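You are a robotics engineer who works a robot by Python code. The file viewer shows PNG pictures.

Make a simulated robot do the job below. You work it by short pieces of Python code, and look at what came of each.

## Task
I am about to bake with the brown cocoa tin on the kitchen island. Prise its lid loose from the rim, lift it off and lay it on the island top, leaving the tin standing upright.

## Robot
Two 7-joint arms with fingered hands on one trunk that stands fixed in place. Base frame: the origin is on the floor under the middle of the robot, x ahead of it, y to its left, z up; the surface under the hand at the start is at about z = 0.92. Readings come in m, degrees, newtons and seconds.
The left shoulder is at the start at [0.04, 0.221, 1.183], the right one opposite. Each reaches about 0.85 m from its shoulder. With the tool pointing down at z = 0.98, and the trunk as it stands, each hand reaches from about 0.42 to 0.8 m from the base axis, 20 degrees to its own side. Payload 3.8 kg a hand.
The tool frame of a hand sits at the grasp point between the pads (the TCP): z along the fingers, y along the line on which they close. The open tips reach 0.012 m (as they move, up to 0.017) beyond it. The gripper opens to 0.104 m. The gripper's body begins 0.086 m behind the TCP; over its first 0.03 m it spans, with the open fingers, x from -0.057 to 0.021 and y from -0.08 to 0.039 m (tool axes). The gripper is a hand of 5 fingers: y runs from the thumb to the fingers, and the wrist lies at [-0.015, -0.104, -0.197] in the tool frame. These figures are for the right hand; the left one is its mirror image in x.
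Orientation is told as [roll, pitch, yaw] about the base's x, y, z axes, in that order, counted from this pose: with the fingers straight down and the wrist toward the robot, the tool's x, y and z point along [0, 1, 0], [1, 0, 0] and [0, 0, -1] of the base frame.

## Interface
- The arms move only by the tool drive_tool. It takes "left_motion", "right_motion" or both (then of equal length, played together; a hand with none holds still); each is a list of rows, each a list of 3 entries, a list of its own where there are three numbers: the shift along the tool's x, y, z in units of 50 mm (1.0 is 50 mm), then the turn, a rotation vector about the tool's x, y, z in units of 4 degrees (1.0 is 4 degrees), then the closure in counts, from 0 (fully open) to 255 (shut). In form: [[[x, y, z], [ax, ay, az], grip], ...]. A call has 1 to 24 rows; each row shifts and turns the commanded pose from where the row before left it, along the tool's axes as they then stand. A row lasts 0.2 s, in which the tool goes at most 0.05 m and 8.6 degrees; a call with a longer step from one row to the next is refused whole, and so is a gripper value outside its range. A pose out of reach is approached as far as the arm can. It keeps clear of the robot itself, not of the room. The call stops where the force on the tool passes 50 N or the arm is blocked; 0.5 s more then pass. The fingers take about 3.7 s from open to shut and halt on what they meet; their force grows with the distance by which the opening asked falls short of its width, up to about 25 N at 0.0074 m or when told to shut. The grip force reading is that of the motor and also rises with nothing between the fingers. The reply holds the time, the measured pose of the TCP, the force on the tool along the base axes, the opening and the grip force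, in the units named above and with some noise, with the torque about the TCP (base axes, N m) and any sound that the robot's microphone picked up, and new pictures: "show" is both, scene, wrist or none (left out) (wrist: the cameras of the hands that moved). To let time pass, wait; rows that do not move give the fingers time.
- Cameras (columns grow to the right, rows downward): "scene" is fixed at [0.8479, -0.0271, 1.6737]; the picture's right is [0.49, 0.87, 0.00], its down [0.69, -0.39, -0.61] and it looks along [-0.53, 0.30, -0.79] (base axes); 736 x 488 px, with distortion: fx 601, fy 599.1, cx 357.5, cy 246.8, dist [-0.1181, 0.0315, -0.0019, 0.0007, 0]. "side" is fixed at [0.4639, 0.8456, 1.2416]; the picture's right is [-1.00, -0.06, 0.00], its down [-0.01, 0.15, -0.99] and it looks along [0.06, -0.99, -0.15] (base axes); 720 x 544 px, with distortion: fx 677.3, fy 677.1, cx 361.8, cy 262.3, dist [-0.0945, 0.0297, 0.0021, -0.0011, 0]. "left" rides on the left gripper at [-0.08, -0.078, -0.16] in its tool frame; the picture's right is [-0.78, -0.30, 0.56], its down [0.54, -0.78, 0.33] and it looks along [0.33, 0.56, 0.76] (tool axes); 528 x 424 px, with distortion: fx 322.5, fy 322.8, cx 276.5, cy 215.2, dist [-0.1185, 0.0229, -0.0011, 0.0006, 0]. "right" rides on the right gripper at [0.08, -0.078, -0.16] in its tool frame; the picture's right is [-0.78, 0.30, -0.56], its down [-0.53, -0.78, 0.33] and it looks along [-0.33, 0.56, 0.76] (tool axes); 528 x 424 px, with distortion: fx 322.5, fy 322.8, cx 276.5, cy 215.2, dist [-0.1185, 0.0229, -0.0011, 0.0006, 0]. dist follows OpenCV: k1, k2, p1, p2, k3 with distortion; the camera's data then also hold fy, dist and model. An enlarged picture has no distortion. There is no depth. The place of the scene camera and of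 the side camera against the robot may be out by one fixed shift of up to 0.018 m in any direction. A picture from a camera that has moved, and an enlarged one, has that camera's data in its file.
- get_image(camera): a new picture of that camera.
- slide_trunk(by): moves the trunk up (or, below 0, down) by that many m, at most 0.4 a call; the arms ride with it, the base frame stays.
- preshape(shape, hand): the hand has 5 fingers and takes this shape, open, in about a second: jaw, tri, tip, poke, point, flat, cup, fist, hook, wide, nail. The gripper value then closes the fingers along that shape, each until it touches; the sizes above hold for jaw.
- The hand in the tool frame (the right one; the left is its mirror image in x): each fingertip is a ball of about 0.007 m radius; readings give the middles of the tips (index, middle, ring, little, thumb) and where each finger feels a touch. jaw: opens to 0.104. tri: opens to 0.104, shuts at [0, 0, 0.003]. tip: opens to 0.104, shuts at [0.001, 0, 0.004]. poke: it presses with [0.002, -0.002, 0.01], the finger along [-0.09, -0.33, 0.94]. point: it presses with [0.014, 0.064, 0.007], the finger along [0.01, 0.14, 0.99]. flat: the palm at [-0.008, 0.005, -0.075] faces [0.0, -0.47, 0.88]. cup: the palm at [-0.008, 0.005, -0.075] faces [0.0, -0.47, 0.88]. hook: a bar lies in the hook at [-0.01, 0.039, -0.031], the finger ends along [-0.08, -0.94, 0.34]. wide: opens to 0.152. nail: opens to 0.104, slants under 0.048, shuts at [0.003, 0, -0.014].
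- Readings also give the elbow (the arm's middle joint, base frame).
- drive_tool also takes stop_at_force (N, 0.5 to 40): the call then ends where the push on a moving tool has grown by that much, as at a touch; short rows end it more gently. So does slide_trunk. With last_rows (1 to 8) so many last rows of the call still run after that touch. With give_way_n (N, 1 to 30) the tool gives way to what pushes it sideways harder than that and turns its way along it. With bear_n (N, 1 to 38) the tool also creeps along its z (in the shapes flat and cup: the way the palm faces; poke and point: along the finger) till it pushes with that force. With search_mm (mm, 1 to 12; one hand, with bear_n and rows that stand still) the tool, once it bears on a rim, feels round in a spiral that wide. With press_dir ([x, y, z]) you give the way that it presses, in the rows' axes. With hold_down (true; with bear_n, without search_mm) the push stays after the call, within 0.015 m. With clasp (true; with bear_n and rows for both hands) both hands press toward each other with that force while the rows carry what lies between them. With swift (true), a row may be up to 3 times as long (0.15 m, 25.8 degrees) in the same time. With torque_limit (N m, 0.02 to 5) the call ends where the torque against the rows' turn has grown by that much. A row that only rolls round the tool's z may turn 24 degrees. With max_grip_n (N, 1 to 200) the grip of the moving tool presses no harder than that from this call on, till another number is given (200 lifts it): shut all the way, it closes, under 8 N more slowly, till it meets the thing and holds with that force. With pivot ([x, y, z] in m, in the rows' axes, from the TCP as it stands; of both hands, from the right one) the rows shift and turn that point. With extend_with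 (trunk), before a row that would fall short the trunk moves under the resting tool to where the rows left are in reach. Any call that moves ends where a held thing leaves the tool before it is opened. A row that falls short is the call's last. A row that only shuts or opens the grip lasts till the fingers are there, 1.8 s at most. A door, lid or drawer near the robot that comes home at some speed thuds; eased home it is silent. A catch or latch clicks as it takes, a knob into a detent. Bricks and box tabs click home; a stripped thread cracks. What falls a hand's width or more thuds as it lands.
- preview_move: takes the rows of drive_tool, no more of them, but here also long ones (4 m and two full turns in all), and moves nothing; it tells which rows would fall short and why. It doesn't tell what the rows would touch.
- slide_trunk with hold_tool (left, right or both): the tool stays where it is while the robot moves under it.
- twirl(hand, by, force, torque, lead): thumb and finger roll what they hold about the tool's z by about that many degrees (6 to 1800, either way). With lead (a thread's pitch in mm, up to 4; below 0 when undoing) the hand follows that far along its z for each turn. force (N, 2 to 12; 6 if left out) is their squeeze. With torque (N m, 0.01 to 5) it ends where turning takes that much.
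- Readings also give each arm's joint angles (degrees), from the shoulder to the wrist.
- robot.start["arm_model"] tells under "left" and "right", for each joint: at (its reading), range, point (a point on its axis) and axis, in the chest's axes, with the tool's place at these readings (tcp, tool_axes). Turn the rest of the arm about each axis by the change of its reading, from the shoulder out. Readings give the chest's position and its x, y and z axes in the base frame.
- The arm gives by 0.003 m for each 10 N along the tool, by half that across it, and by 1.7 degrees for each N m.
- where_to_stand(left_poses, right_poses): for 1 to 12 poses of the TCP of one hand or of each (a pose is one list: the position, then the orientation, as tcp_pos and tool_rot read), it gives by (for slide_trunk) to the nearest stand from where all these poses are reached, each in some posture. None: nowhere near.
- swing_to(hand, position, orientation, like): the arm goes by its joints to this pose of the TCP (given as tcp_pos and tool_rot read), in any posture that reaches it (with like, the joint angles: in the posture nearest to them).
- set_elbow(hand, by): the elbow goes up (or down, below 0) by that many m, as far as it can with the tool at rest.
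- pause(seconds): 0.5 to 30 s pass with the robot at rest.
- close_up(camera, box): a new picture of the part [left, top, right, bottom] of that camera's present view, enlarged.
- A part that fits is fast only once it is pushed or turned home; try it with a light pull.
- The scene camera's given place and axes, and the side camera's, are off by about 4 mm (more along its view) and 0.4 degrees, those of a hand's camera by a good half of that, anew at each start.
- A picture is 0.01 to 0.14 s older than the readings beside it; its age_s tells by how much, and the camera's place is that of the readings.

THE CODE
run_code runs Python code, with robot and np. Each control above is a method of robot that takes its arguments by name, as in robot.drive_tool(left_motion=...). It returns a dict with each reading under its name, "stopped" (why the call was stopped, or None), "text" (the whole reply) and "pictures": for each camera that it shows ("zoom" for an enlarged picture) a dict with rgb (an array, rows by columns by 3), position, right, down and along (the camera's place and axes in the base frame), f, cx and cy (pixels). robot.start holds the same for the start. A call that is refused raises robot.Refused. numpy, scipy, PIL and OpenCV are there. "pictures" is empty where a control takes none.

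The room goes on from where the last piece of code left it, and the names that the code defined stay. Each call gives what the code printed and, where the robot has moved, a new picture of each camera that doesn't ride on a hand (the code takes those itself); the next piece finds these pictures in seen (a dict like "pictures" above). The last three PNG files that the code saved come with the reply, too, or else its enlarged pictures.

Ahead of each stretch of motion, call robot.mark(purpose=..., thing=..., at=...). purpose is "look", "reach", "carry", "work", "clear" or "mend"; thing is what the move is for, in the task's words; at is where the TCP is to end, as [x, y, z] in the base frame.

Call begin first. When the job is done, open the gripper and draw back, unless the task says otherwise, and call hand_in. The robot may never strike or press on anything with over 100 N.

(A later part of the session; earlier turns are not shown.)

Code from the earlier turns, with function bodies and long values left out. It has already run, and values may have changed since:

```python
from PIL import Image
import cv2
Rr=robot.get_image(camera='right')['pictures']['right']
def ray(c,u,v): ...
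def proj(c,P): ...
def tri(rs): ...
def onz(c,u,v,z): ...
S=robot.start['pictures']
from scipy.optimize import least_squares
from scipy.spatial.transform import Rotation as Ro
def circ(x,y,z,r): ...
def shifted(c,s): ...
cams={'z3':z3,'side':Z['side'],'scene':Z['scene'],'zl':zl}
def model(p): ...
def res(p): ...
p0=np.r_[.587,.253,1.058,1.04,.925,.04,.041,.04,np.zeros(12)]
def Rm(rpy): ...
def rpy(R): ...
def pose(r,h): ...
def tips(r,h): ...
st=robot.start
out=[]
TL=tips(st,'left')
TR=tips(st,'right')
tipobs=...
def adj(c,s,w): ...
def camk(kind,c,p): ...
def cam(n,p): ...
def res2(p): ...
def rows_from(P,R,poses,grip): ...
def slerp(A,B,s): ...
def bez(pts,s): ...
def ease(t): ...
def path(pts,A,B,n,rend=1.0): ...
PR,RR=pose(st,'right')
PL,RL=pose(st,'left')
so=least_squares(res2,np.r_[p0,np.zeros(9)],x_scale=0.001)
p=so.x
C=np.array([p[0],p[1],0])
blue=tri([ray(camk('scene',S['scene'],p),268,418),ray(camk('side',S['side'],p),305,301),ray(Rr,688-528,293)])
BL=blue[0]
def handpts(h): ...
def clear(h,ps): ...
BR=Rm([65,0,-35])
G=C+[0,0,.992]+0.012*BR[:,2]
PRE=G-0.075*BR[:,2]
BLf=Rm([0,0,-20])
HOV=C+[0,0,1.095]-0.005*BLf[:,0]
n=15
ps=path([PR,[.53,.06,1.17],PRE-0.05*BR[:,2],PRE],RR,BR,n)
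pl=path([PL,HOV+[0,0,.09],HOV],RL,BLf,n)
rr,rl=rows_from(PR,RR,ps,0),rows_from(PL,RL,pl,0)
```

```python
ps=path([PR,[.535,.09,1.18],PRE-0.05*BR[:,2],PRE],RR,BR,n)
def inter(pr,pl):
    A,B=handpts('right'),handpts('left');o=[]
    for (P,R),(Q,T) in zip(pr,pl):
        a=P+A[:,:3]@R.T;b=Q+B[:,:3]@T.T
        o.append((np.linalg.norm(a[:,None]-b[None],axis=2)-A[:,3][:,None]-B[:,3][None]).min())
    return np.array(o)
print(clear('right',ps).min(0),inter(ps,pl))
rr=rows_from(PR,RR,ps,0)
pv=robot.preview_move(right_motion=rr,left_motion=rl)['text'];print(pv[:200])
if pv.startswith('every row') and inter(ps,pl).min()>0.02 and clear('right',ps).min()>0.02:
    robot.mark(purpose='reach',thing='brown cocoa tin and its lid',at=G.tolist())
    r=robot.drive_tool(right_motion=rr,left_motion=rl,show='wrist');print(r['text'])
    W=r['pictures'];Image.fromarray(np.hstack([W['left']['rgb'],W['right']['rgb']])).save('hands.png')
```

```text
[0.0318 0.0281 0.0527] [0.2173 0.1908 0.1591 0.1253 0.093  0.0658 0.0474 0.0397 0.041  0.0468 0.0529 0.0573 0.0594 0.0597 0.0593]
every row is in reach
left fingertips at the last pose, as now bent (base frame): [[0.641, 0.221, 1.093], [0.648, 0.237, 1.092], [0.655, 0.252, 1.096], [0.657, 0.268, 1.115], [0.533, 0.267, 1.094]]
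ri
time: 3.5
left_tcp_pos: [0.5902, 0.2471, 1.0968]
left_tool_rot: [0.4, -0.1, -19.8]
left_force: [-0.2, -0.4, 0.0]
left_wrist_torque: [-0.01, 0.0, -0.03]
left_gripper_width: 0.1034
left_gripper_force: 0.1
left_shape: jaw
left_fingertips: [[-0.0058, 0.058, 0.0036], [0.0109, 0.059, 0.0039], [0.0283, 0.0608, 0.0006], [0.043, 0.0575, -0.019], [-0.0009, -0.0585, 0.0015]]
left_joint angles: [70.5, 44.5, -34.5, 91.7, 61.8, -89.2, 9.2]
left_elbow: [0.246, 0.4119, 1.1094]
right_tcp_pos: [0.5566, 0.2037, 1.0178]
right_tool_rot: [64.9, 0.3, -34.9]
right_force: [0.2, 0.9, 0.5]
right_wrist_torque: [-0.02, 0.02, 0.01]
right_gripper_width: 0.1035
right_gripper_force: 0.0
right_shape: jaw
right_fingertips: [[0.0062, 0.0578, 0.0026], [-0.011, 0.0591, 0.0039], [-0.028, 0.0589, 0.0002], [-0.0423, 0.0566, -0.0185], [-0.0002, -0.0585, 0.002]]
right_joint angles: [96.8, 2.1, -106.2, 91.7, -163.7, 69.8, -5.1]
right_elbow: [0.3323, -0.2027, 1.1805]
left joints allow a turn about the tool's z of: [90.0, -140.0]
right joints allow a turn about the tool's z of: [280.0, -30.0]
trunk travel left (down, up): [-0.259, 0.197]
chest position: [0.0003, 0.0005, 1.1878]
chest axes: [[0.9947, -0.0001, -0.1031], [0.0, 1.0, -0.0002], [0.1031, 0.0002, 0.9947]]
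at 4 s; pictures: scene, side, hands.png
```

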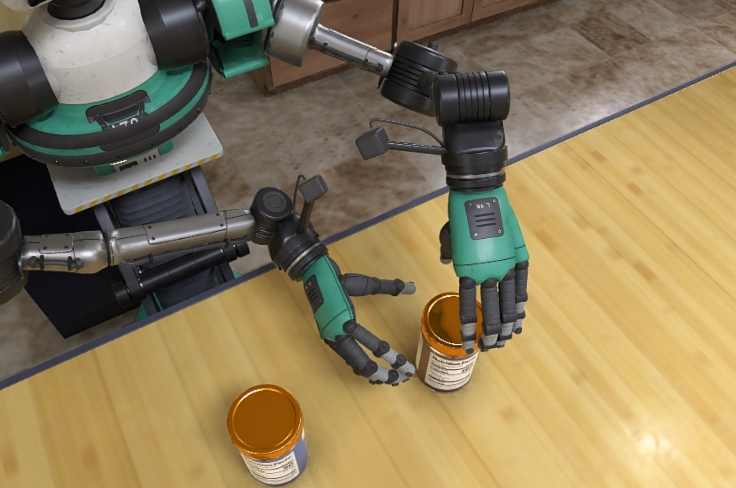

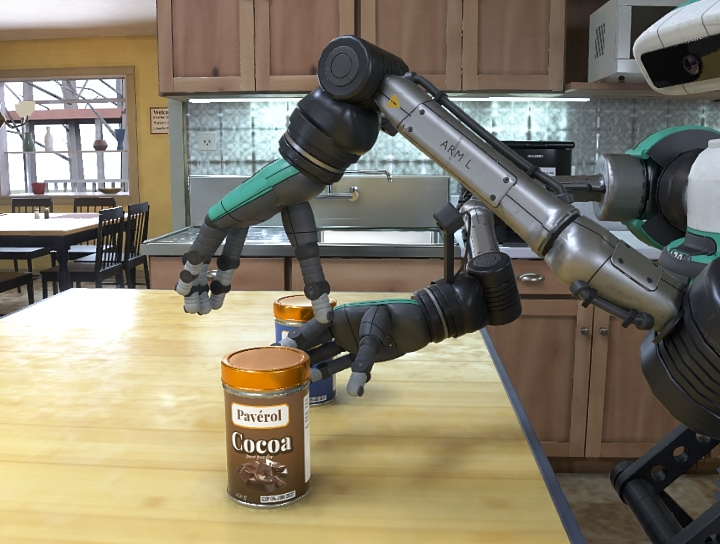

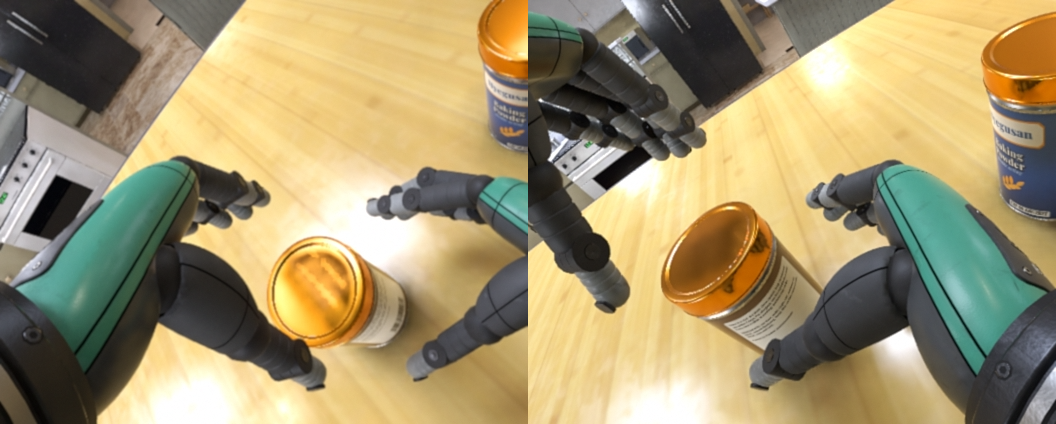

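```python
zl2=robot.close_up(camera='left',box=[245,215,425,365])['pictures']['zoom']
zr2=robot.close_up(camera='right',box=[115,185,305,345])['pictures']['zoom']
rz=robot.close_up(camera='side',box=[165,265,385,420]);zs2=rz['pictures']['zoom']
print(rz['text'])
def overlay(c,ks=('top','low','bot'),T=None,sc=2):
    im=cv2.resize(c['rgb'],None,fx=sc,fy=sc,interpolation=cv2.INTER_CUBIC)
    for k in ks:
        for u,v in proj(c,model(p)[k])[::16]: cv2.circle(im,(int(round((u+.5)*sc-.5)),int(round((v+.5)*sc-.5))),1,(0,255,0),-1)
    if T is not None:
        for t,(u,v) in zip(T,proj(c,T)): cv2.circle(im,(int(u*sc),int(v*sc)),int(sc*0.007*c['f']/((t-c['position'])@c['along'])),(255,0,0),1)
    return im
TT=np.vstack([tips(r,'left'),tips(r,'right')])
Image.fromarray(overlay(zl2)).save('a.png');Image.fromarray(overlay(zr2)).save('b.png');Image.fromarray(overlay(camk('side',zs2,p),T=TT,sc=1.5)).save('c.png')
```

```text
3.24 times; it has an f, cx and cy of its own
at 4 s; pictures: a.png, b.png, c.png
```

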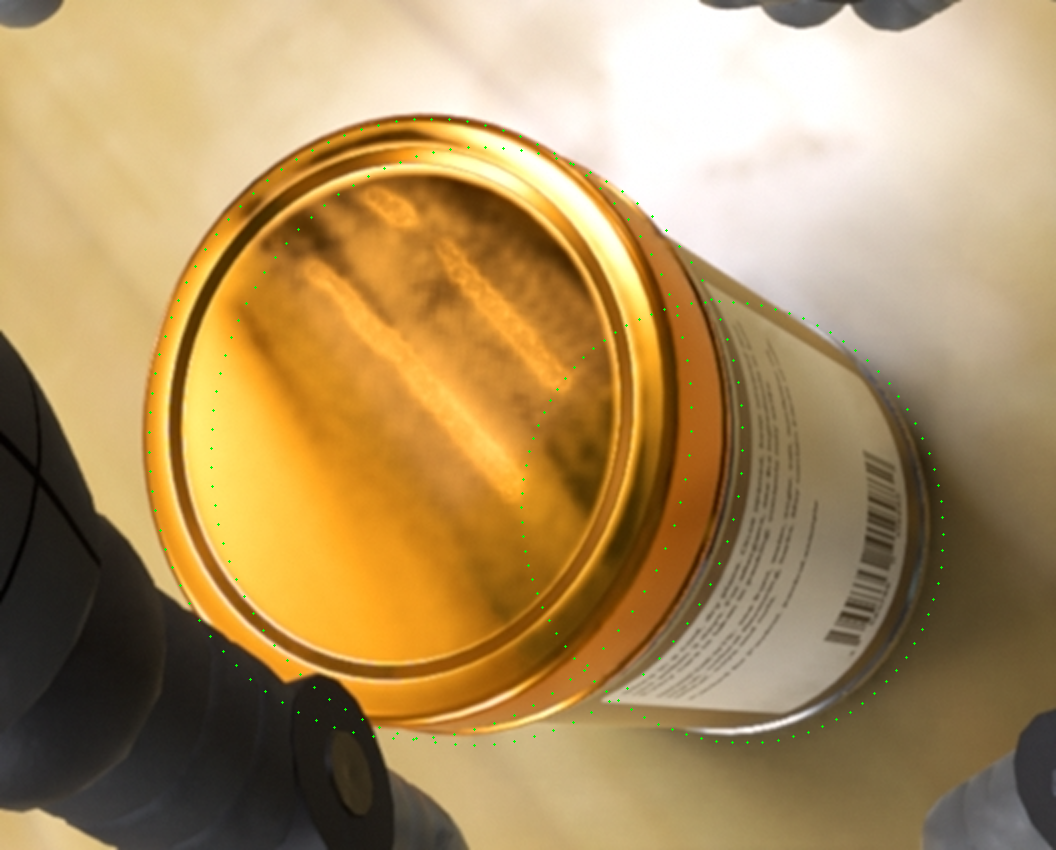

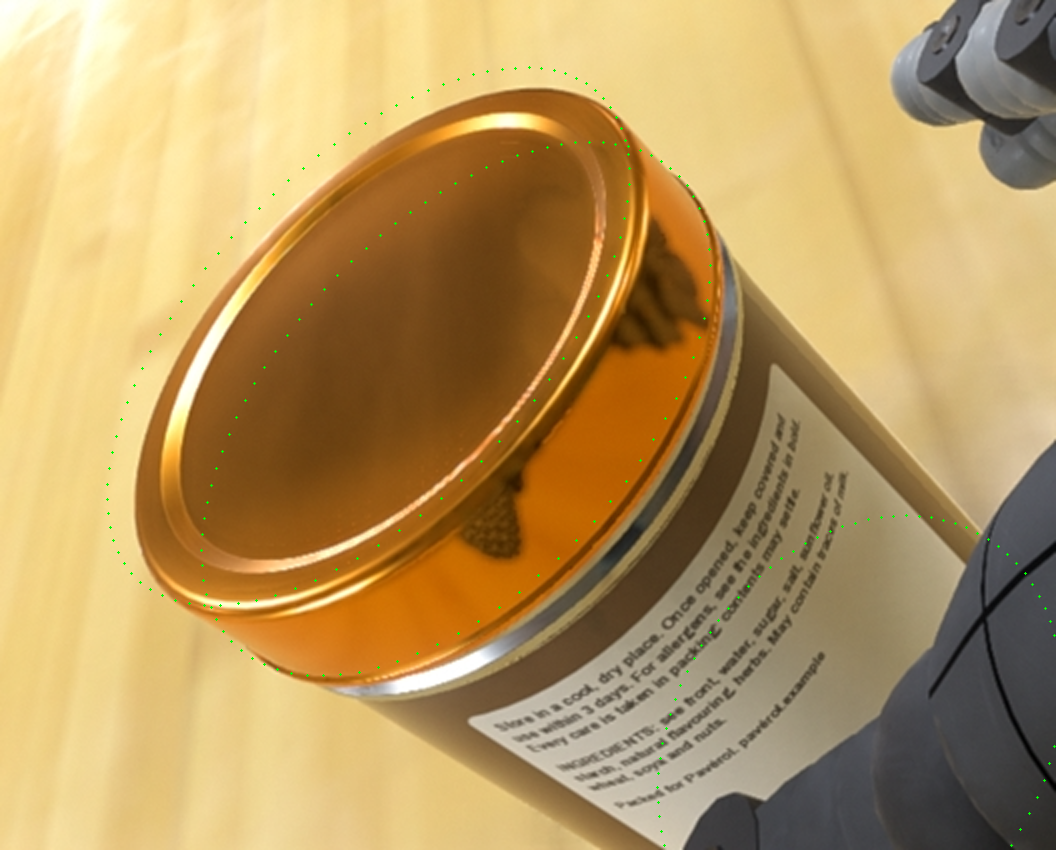

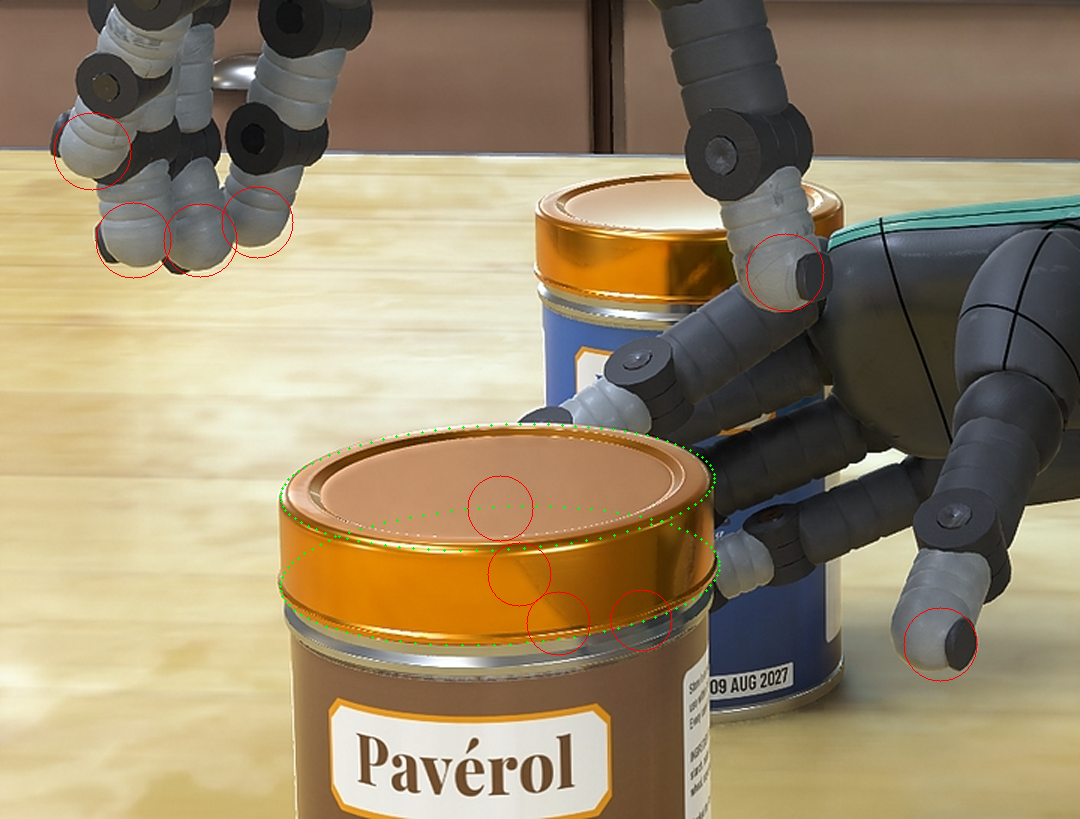

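```python
C=np.array([.5913,.2518,0]);G=C+[0,0,.990]+0.010*BR[:,2]
P,R=pose(r,'right')
ps=path([P,G],R,BR,6)
rr=rows_from(P,R,ps,[0,0,0,0,10,30])
pv=robot.preview_move(right_motion=rr)['text'];print(pv,clear('right',ps).min(0))
if pv.startswith('every row'):
    robot.mark(purpose='reach',thing='brown cocoa tin',at=G.tolist())
    zero=lambda g:[[0,0,0],[0,0,0],g]
    r=robot.drive_tool(right_motion=rr+[zero(255)],show='wrist');print(r['text'])
    zl2=robot.close_up(camera='left',box=[245,215,425,365])['pictures']['zoom']
    zs2=robot.close_up(camera='side',box=[165,275,425,520])['pictures']['zoom']
    TT=np.vstack([tips(r,'left'),tips(r,'right')])
    Image.fromarray(overlay(zl2)).save('a.png');Image.fromarray(overlay(r['pictures']['right'])).save('b.png');Image.fromarray(overlay(camk('side',zs2,p),T=TT,sc=1.5)).save('c.png')
```

```text
every row is in reach
right fingertips at the last pose, as now bent (base frame): [[0.648, 0.23, 0.991], [0.645, 0.224, 0.976], [0.639, 0.216, 0.962], [0.624, 0.197, 0.956], [0.55, 0.294, 0.986]] [ 0.0637 -0.0037  0.0198]
time: 6.0
left_tcp_pos: [0.5901, 0.2473, 1.0966]
left_tool_rot: [0.4, 0.0, -19.8]
left_force: [0.0, 0.5, 0.6]
left_wrist_torque: [-0.03, 0.04, 0.0]
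left_gripper_width: 0.1034
left_gripper_force: 0.1
left_shape: jaw
left_fingertips: [[-0.0058, 0.058, 0.0036], [0.0109, 0.059, 0.0039], [0.0283, 0.0608, 0.0006], [0.043, 0.0575, -0.019], [-0.0009, -0.0585, 0.0015]]
left_joint angles: [70.6, 44.5, -34.5, 91.7, 61.9, -89.3, 9.3]
left_elbow: [0.2484, 0.4122, 1.1105]
right_tcp_pos: [0.5978, 0.2599, 0.9865]
right_tool_rot: [64.9, -0.1, -35.3]
right_force: [1.1, 0.9, 0.4]
right_wrist_torque: [0.07, 0.07, -0.02]
right_gripper_width: 0.0783
right_gripper_force: 24.7
right_shape: jaw
right_fingertips: [[0.006, 0.0444, 0.0053], [-0.0114, 0.045, 0.0035], [-0.027, 0.0464, -0.0006], [-0.0424, 0.0479, -0.0149], [0.0009, -0.0385, 0.0034]]
right_touch: [[0.0078, 0.0396, -0.0251], [-0.0123, 0.0398, 0.0012], -, -, [0.0003, -0.036, -0.0065]]
right_joint angles: [91.9, -11.9, -108.2, 67.3, -163.6, 60.8, -6.2]
right_elbow: [0.3177, -0.1316, 1.1535]
right joints allow a turn about the tool's z of: [280.0, -20.0]
trunk travel left (down, up): [-0.259, 0.197]
chest position: [0.0006, 0.0007, 1.1873]
chest axes: [[0.9946, 0.0, -0.1037], [0.0, 1.0, -0.0003], [0.1037, 0.0003, 0.9946]]
at 6 s; pictures: scene, side, a.png, b.png, c.png
```

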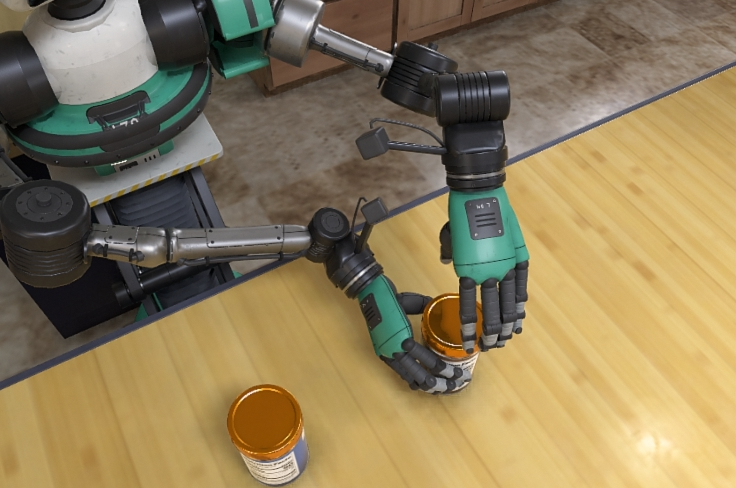

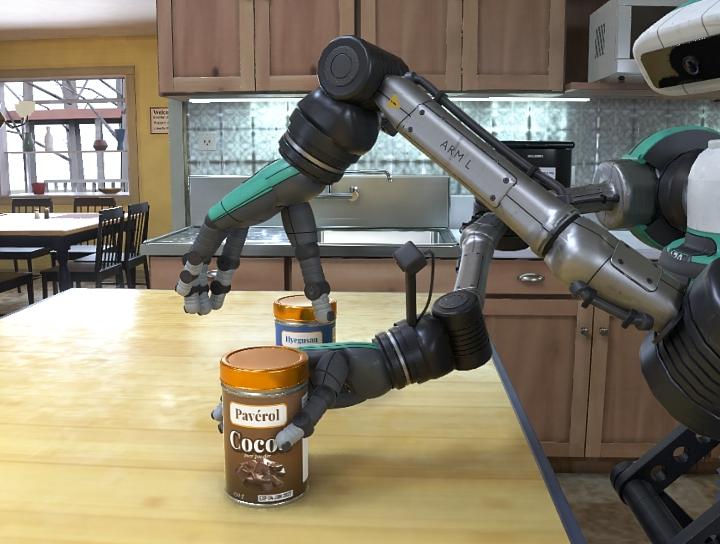

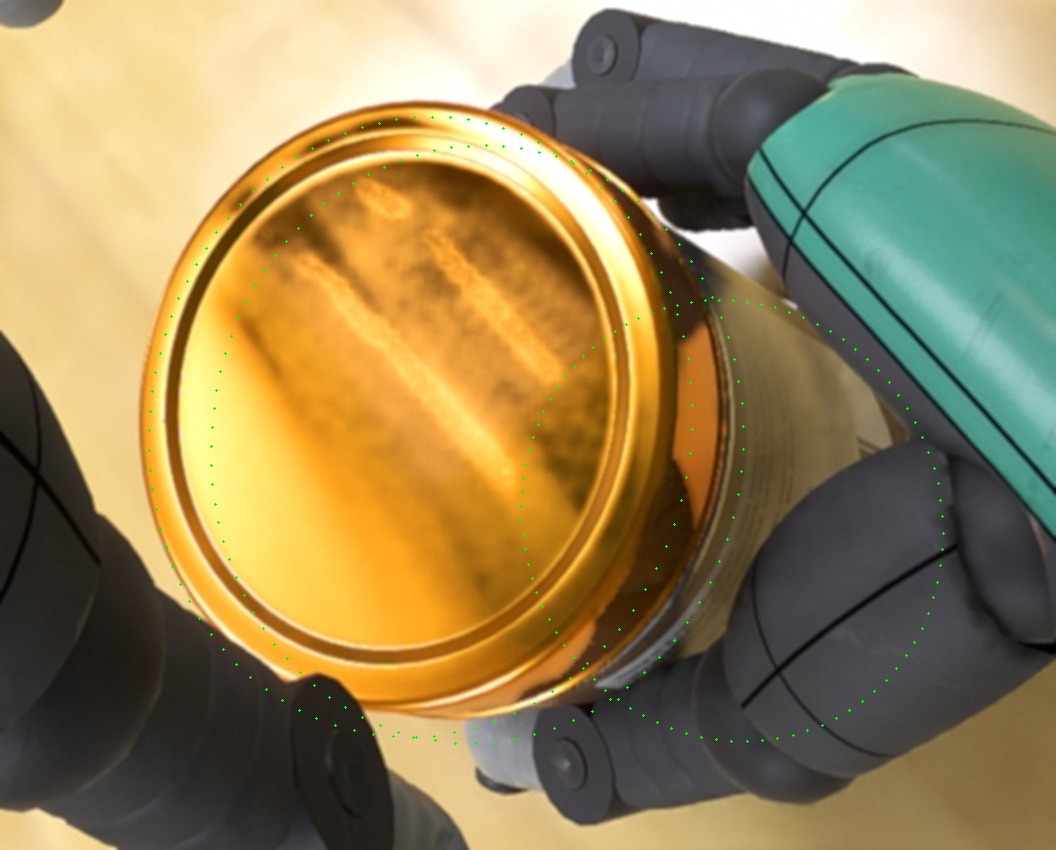

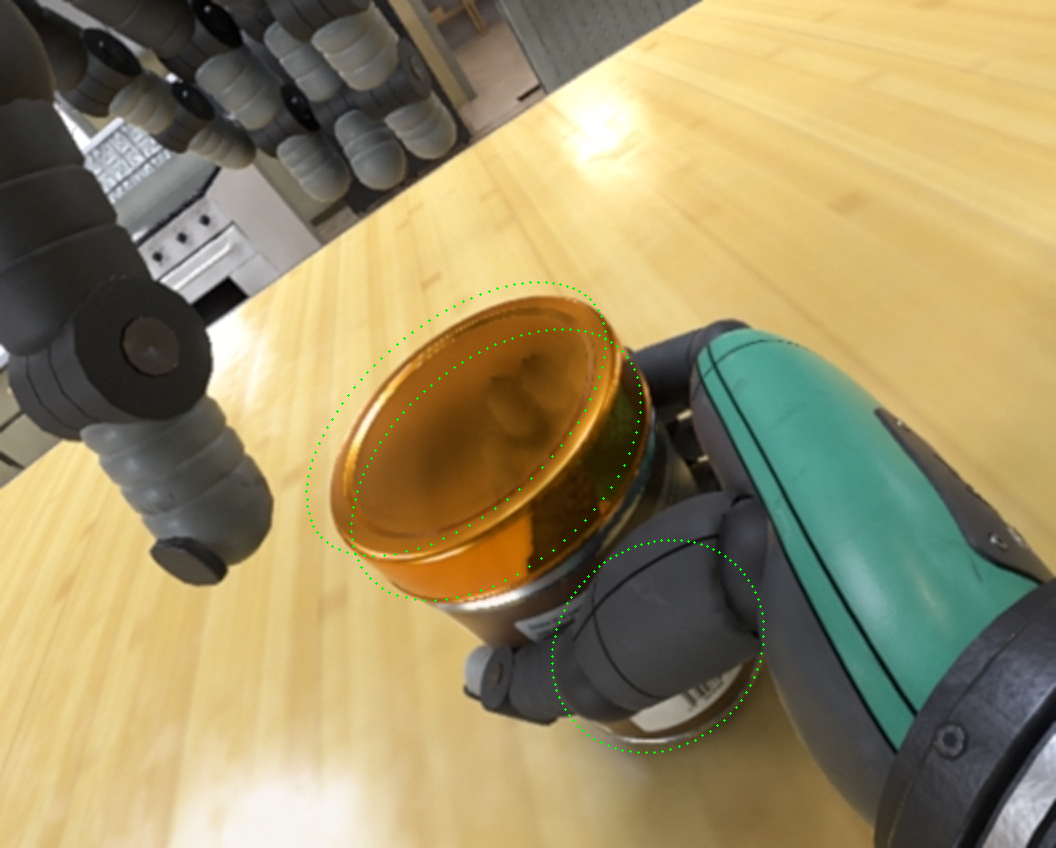

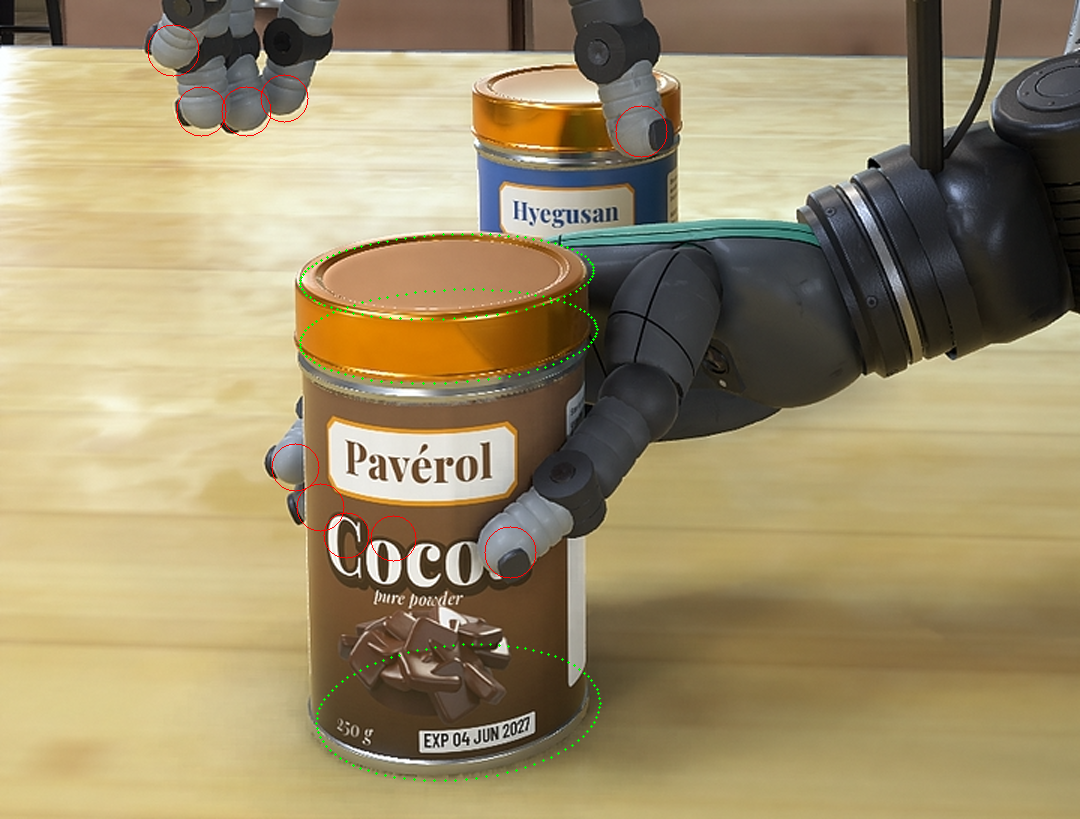

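```python
LC=np.array([.593,.251,1.044]);GL=LC-0.0025*BLf[:,0]-0.0025*BLf[:,1]
P,R=pose(r,'left')
pl=path([P,GL],R,BLf,5)
rl=rows_from(P,R,pl,[0,0,5,15,30])
pv=robot.preview_move(left_motion=rl)['text'];print(pv,inter([pose(r,'right')]*5,pl))
def brief(r):
    print('\n'.join(l for l in r['text'].split('\n') if not any(k in l for k in('chest','trunk travel','elbow','joints allow'))))
if pv.startswith('every row'):
    robot.mark(purpose='reach',thing='lid of the cocoa tin',at=GL.tolist())
    r=robot.drive_tool(left_motion=rl+[zero(255)],show='wrist');brief(r)
    zs2=robot.close_up(camera='side',box=[190,320,350,440])['pictures']['zoom']
    zr2=robot.close_up(camera='right',box=[100,80,400,340])['pictures']['zoom']
    Image.fromarray(r['pictures']['left']['rgb']).resize((1056,848)).save('a.png');Image.fromarray(zr2['rgb']).resize((1056,848)).save('b.png');Image.fromarray(zs2['rgb']).save('c.png')
```

```text
every row is in reach
left fingertips at the last pose, as now bent (base frame): [[0.641, 0.223, 1.04], [0.648, 0.239, 1.039], [0.654, 0.254, 1.043], [0.657, 0.269, 1.062], [0.533, 0.269, 1.041]] [0.0485 0.0405 0.0287 0.0194 0.0148]
time: 9.4
left_tcp_pos: [0.5885, 0.2491, 1.0404]
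left_tool_rot: [-0.1, 0.2, -20.3]
left_force: [-1.5, -0.4, 0.5]
left_wrist_torque: [0.02, 0.07, -0.05]
left_gripper_width: 0.0819
left_gripper_force: 25.1
left_shape: jaw
left_fingertips: [[-0.0056, 0.0492, 0.004], [0.0121, 0.0476, 0.0037], [0.0278, 0.0439, -0.0003], [0.0437, 0.0457, -0.0131], [0.0002, -0.0438, 0.0043]]
left_touch: [[-0.0054, 0.045, 0.002], [0.0106, 0.044, 0.0047], -, -, [-0.0002, -0.0385, 0.0044]]
left_joint angles: [62.8, 46.7, -34.2, 94.1, 61.1, -83.2, 8.7]
right_tcp_pos: [0.5977, 0.2599, 0.9866]
right_tool_rot: [64.9, -0.1, -35.1]
right_force: [1.0, 1.1, 1.4]
right_wrist_torque: [0.15, 0.15, 0.01]
right_gripper_width: 0.0793
right_gripper_force: 24.8
right_shape: jaw
right_fingertips: [[0.006, 0.0444, 0.0053], [-0.0114, 0.045, 0.0035], [-0.027, 0.0464, -0.0006], [-0.0424, 0.0479, -0.0149], [0.0009, -0.0391, 0.0038]]
right_touch: [[0.0082, 0.0392, -0.0251], [-0.0125, 0.0402, 0.0018], -, -, [0.0006, -0.0354, -0.006]]
right_joint angles: [91.9, -11.9, -108.2, 67.4, -163.5, 60.7, -6.3]
at 9 s; pictures: scene, side, a.png, b.png, c.png
```

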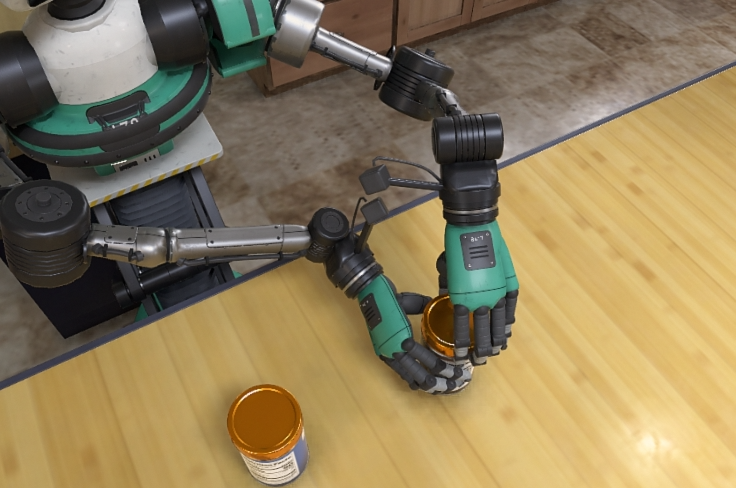

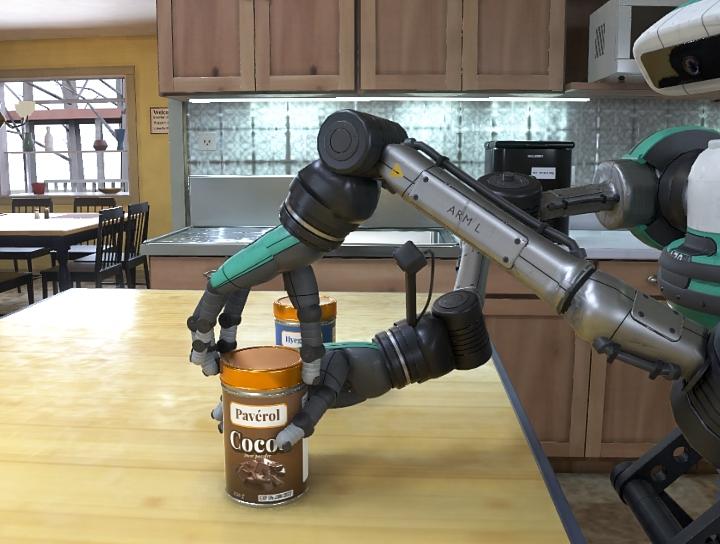

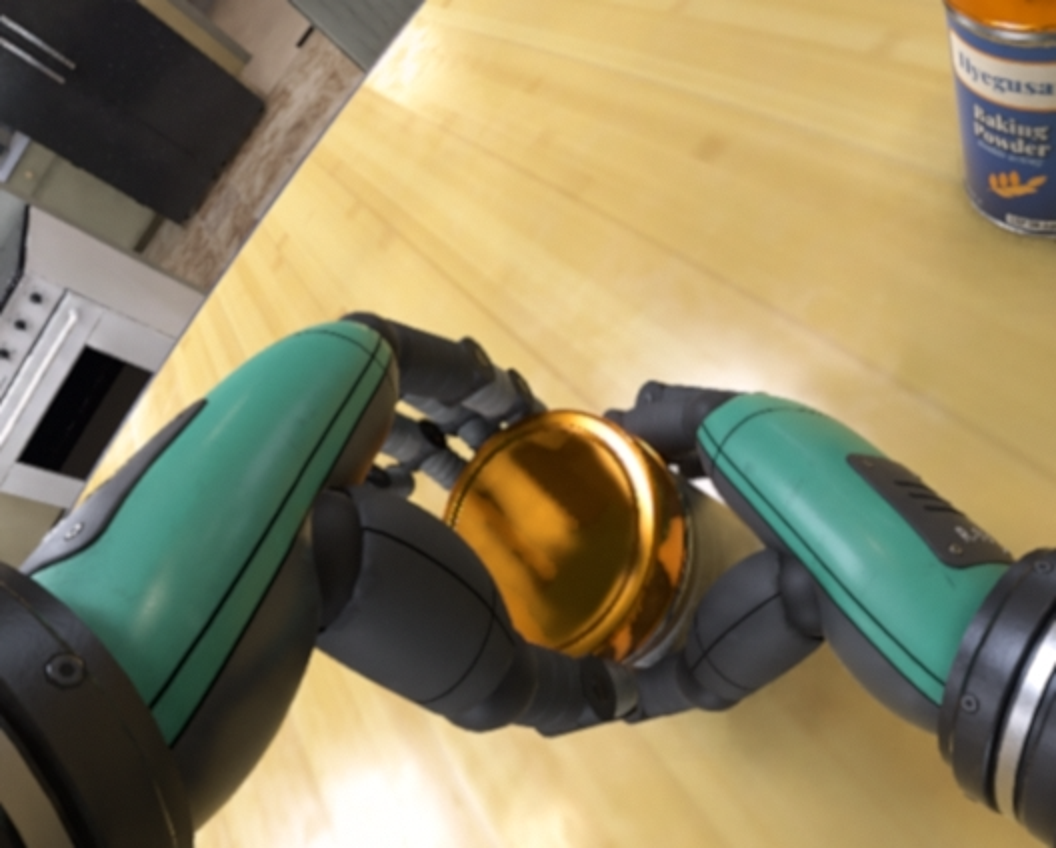

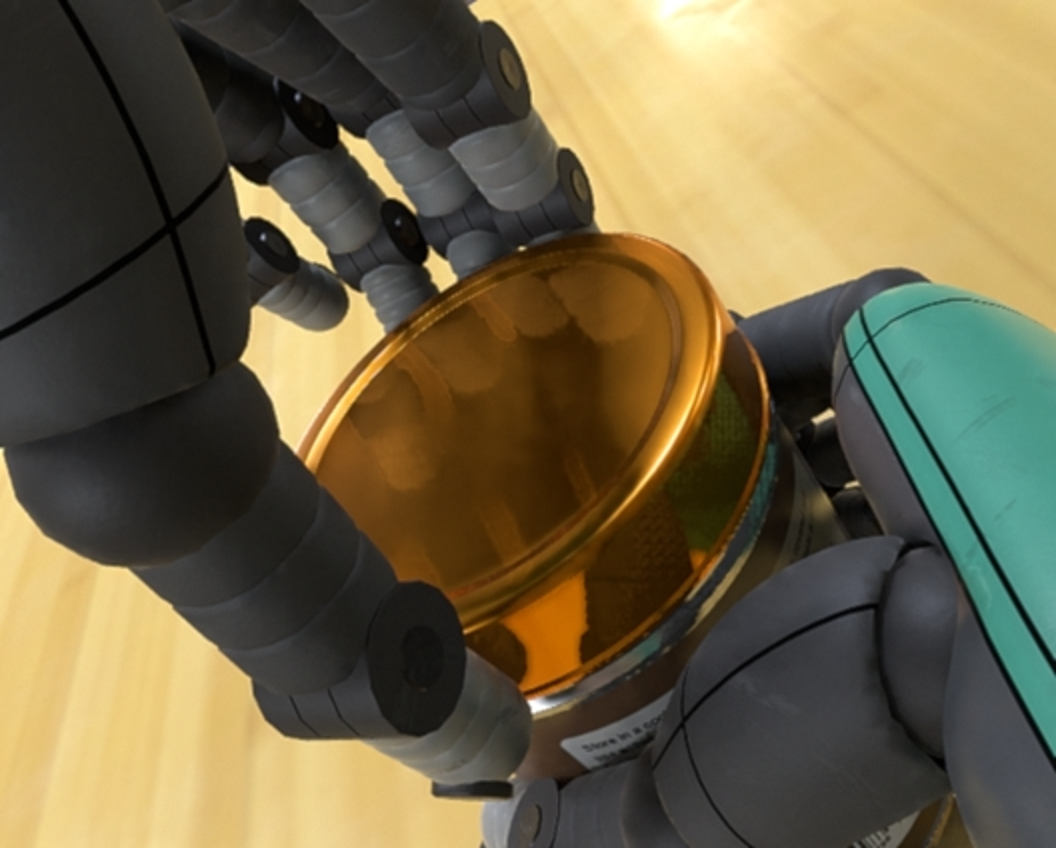

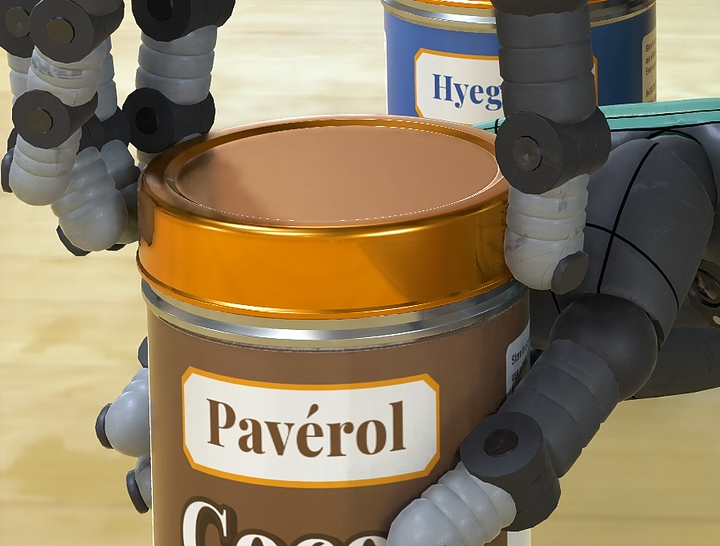

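```python
rg=r
P,R=pose(r,'left');Pr,Rq=pose(r,'right')
N=8
tilt=lambda a:Ro.from_rotvec([np.radians(a),0,0]).as_matrix()
pl=[(P+[0,0,0.013*i/N],R@tilt(-3*min(1,i/5))) for i in range(1,N+1)]
ps=[(Pr+[0,0,-0.0015*min(1,i/4)],Rq) for i in range(1,N+1)]
robot.mark(purpose='work',thing='lid of the cocoa tin',at=pl[-1][0].tolist())
r=robot.drive_tool(left_motion=rows_from(P,R,pl,255),right_motion=rows_from(Pr,Rq,ps,255),stop_at_force=32,show='wrist');brief(r)
zs2=robot.close_up(camera='side',box=[190,320,350,440])['pictures']['zoom']
zr2=robot.close_up(camera='right',box=[100,80,400,340])['pictures']['zoom']
Image.fromarray(zr2['rgb']).resize((1056,848)).save('b.png');Image.fromarray(zs2['rgb']).save('c.png')
```

```text
time: 11.8
left_tcp_pos: [0.589, 0.2483, 1.0578]
left_tool_rot: [-0.1, -2.8, -20.2]
left_force: [0.3, 0.0, -0.8]
left_wrist_torque: [-0.01, 0.01, -0.01]
left_gripper_width: 0.0835
left_gripper_force: 24.7
left_shape: jaw
left_fingertips: [[-0.0056, 0.0492, 0.004], [0.0107, 0.0491, 0.0043], [0.0278, 0.0439, -0.0003], [0.0437, 0.0457, -0.0131], [0.0012, -0.0438, 0.004]]
left_touch: [[-0.0049, 0.0444, 0.003], [0.009, 0.0443, 0.0044], -, -, [0.0025, -0.0382, 0.0022]]
left_joint angles: [62.3, 47.7, -32.6, 96.2, 61.3, -81.8, 9.3]
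right_tcp_pos: [0.5993, 0.2579, 0.9856]
right_tool_rot: [64.9, -0.1, -35.4]
right_force: [0.7, -0.3, 3.8]
right_wrist_torque: [0.1, 0.14, -0.03]
right_gripper_width: 0.0794
right_gripper_force: 25.1
right_shape: jaw
right_fingertips: [[0.006, 0.0444, 0.0053], [-0.0104, 0.0446, 0.0045], [-0.027, 0.0464, -0.0006], [-0.0424, 0.0479, -0.0149], [0.0009, -0.0391, 0.0038]]
right_touch: [[0.0078, 0.0398, -0.0247], [-0.012, 0.0403, 0.0033], -, -, [0.0002, -0.036, -0.0064]]
right_joint angles: [91.9, -11.8, -108.3, 67.1, -163.6, 60.5, -6.3]
heard: pop
at 12 s; pictures: scene, side, b.png, c.png
```

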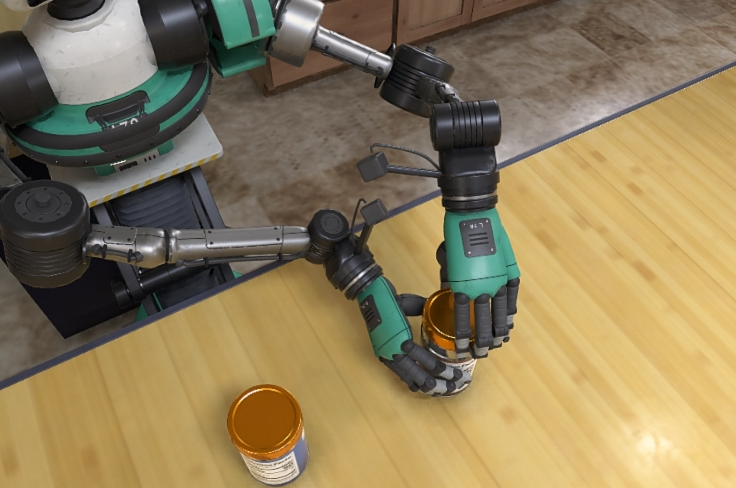

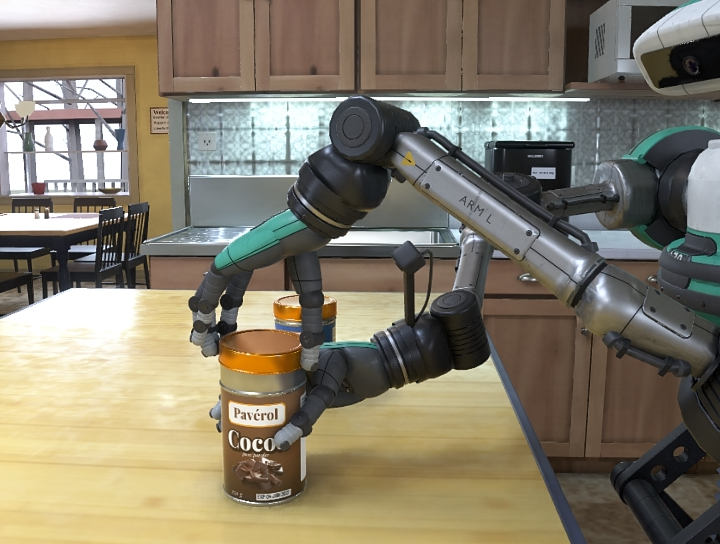

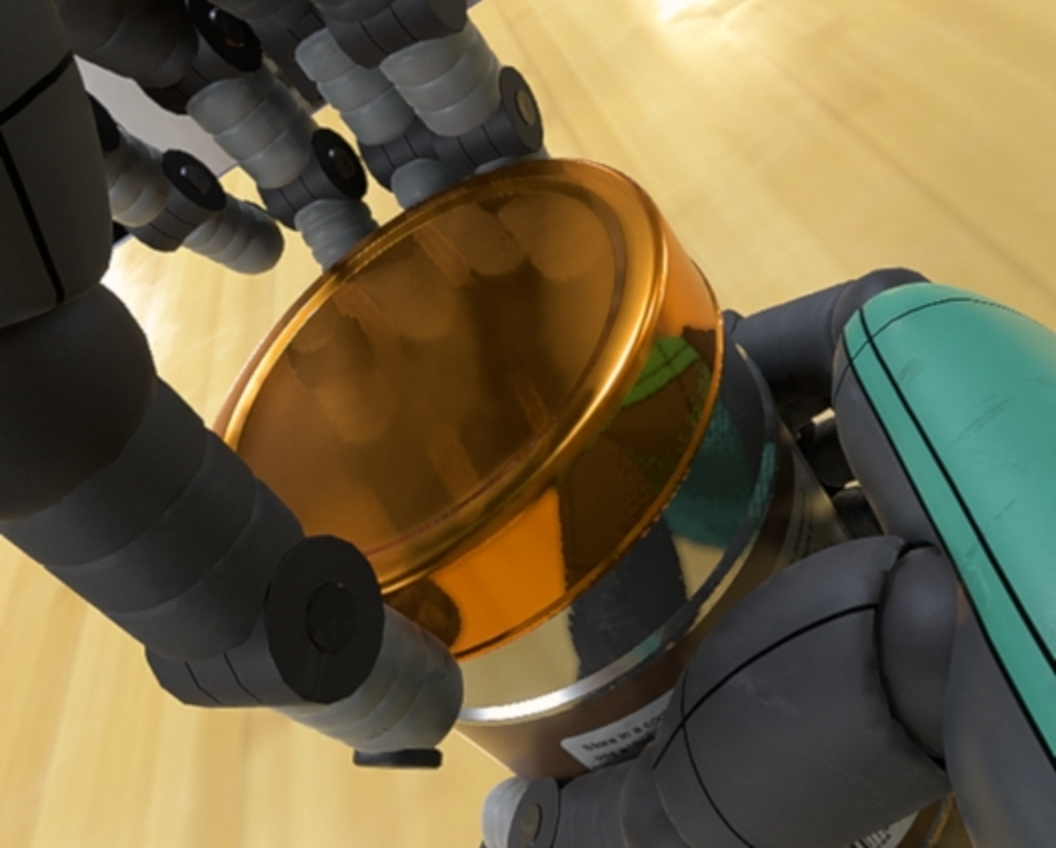

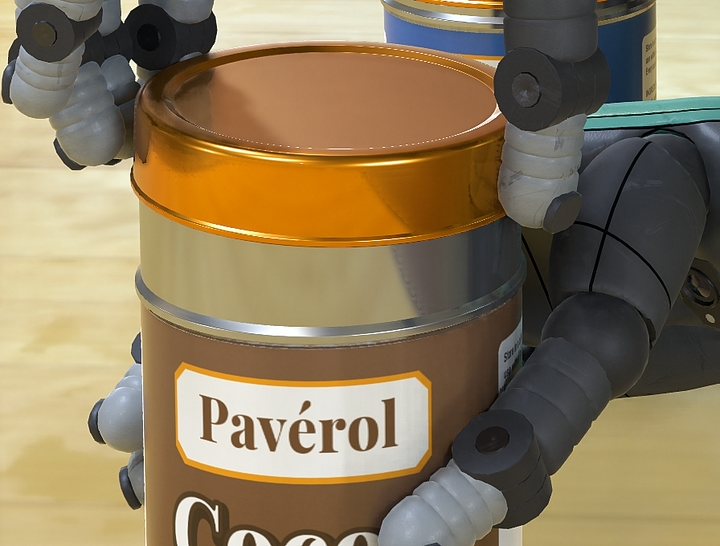

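```python
P,R=pose(r,'left')
D=np.array([.58,.41,.947]);BD=Rm([0,0,-12])
pl=path([P,P+[0,0,.075],[D[0],D[1],1.14],D],R,BD,16)
rl=rows_from(P,R,pl,255)
print(np.array([q for q,_ in pl]));print(clear('left',pl)[:,1],inter([pose(r,'right')]*16,pl))
pv=robot.preview_move(left_motion=rl+[[[0,0,.4],[0,0,0],255]])['text'];print(pv)
lidclear=[max(np.linalg.norm(q[:2]-P[:2])-.082,q[2]-.012-1.049) for q,_ in pl];print(np.array(lidclear))
if pv.startswith('every row') and min(lidclear[2:])>0.008:
    robot.mark(purpose='carry',thing='lid of the cocoa tin',at=[D[0],D[1],.932])
    r=robot.drive_tool(left_motion=rl);brief(r)
    if r['stopped'] is None and r['left_gripper_width']>0.075:
        P,R=pose(r,'left')
        pl=[(P+[0,0,-0.0022*i],R) for i in range(1,10)]
        r=robot.drive_tool(left_motion=rows_from(P,R,pl,255),stop_at_force=2.5,show='wrist');brief(r)
        Image.fromarray(r['pictures']['left']['rgb']).resize((1056,848)).save('a.png')
        z=robot.close_up(camera='scene',box=[400,240,620,410])['pictures']['zoom'];Image.fromarray(z['rgb']).save('b.png')
```

```text
[[0.589  0.2486 1.0636]
 [0.5889 0.2504 1.072 ]
 [0.5886 0.2548 1.0818]
 [0.5882 0.2628 1.0915]
 [0.5875 0.2747 1.0999]
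 [0.5867 0.2904 1.1053]
 [0.5856 0.309  1.1067]
 [0.5845 0.3291 1.1029]
 [0.5834 0.3493 1.0935]
 [0.5823 0.3679 1.0783]
 [0.5815 0.3836 1.0581]
 [0.5808 0.3955 1.0342]
 [0.5804 0.4035 1.0084]
 [0.5801 0.4079 0.9834]
 [0.58   0.4097 0.962 ]
 [0.58   0.41   0.947 ]]
[0.0099 0.0142 0.022  0.0294 0.0365 0.0419 0.0452 0.0477 0.0516 0.0585 0.0685 0.0766 0.0726 0.0722 0.074  0.0745] [0.0287 0.0365 0.047  0.0554 0.062  0.0728 0.086  0.0896 0.0906 0.0892 0.0859 0.0817 0.078  0.0761 0.0762 0.0774]
every row is in reach
left fingertips at the last pose, as now bent (base frame): [[0.626, 0.394, 0.921], [0.63, 0.41, 0.921], [0.628, 0.427, 0.925], [0.633, 0.442, 0.938], [0.537, 0.42, 0.921]]
[0.0026 0.011  0.0208 0.0305 0.0389 0.0443 0.0457 0.0419 0.0325 0.0378 0.0535 0.0655 0.0734 0.0778 0.0796 0.08  ]
time: 15.4
left_tcp_pos: [0.5802, 0.4096, 0.9448]
left_tool_rot: [-0.3, -0.4, -11.8]
left_force: [-0.4, -0.3, 0.0]
left_wrist_torque: [-0.01, -0.03, -0.02]
left_gripper_width: 0.0831
left_gripper_force: 24.6
left_shape: jaw
left_fingertips: [[-0.0056, 0.0492, 0.004], [0.0107, 0.0491, 0.0043], [0.0278, 0.0439, -0.0003], [0.0437, 0.0457, -0.0131], [-0.0002, -0.0437, 0.0038]]
left_touch: [[-0.005, 0.0453, 0.0019], [0.01, 0.043, 0.0039], -, -, [0.0009, -0.0393, 0.0013]]
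left_joint angles: [44.5, 60.3, -25.8, 85.3, 67.6, -66.0, -3.5]
right_tcp_pos: [0.5988, 0.2583, 0.9854]
right_tool_rot: [64.8, 0.0, -35.3]
right_force: [0.5, -0.5, 2.8]
right_wrist_torque: [0.11, 0.1, 0.0]
right_gripper_width: 0.0785
right_gripper_force: 25.2
right_shape: jaw
right_fingertips: [[0.0065, 0.0439, 0.0042], [-0.0104, 0.0446, 0.0045], [-0.027, 0.0464, -0.0006], [-0.0424, 0.0479, -0.0149], [0.0001, -0.0377, 0.0044]]
right_touch: [[0.008, 0.0411, -0.0238], [-0.0119, 0.0395, 0.0034], [-0.0283, 0.0423, 0.0002], -, [0.0003, -0.0351, -0.0058]]
right_joint angles: [92.0, -11.8, -108.2, 67.3, -163.6, 60.5, -6.3]
time: 17.5
left_tcp_pos: [0.58, 0.4083, 0.9327]
left_tool_rot: [-0.2, -0.3, -11.8]
left_force: [-0.7, 0.1, 0.6]
left_wrist_torque: [0.0, 0.06, 0.01]
left_gripper_width: 0.0832
left_gripper_force: 25.3
left_shape: jaw
left_fingertips: [[-0.0056, 0.0492, 0.004], [0.0107, 0.0491, 0.0043], [0.0278, 0.0439, -0.0003], [0.0437, 0.0457, -0.0131], [-0.0002, -0.0437, 0.0038]]
left_touch: [[-0.005, 0.045, 0.0035], [0.0105, 0.0437, 0.0048], -, -, [0.0008, -0.0393, 0.0028]]
left_joint angles: [43.1, 60.0, -26.0, 85.1, 67.2, -64.5, -3.6]
right_tcp_pos: [0.599, 0.2581, 0.9851]
right_tool_rot: [64.8, 0.2, -35.3]
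right_force: [1.7, 0.2, 2.1]
right_wrist_torque: [0.1, 0.1, 0.02]
right_gripper_width: 0.0763
right_gripper_force: 25.1
right_shape: jaw
right_fingertips: [[0.0065, 0.0439, 0.0042], [-0.0104, 0.0446, 0.0045], [-0.0284, 0.0467, -0.0002], [-0.0424, 0.0479, -0.0149], [0.0001, -0.0377, 0.0044]]
right_touch: [[0.0078, 0.0414, -0.0246], [-0.0117, 0.04, 0.003], [-0.0286, 0.0406, 0.0003], -, [-0.0004, -0.0347, -0.0072]]
right_joint angles: [91.9, -11.8, -108.1, 67.2, -163.5, 60.4, -6.3]
stopped in row 8 (left hand): the force on the tool changed by as much as was asked; the commanded pose now lies on the row's line, as far along as the tool got
at 18 s; pictures: scene, side, a.png, b.png
```

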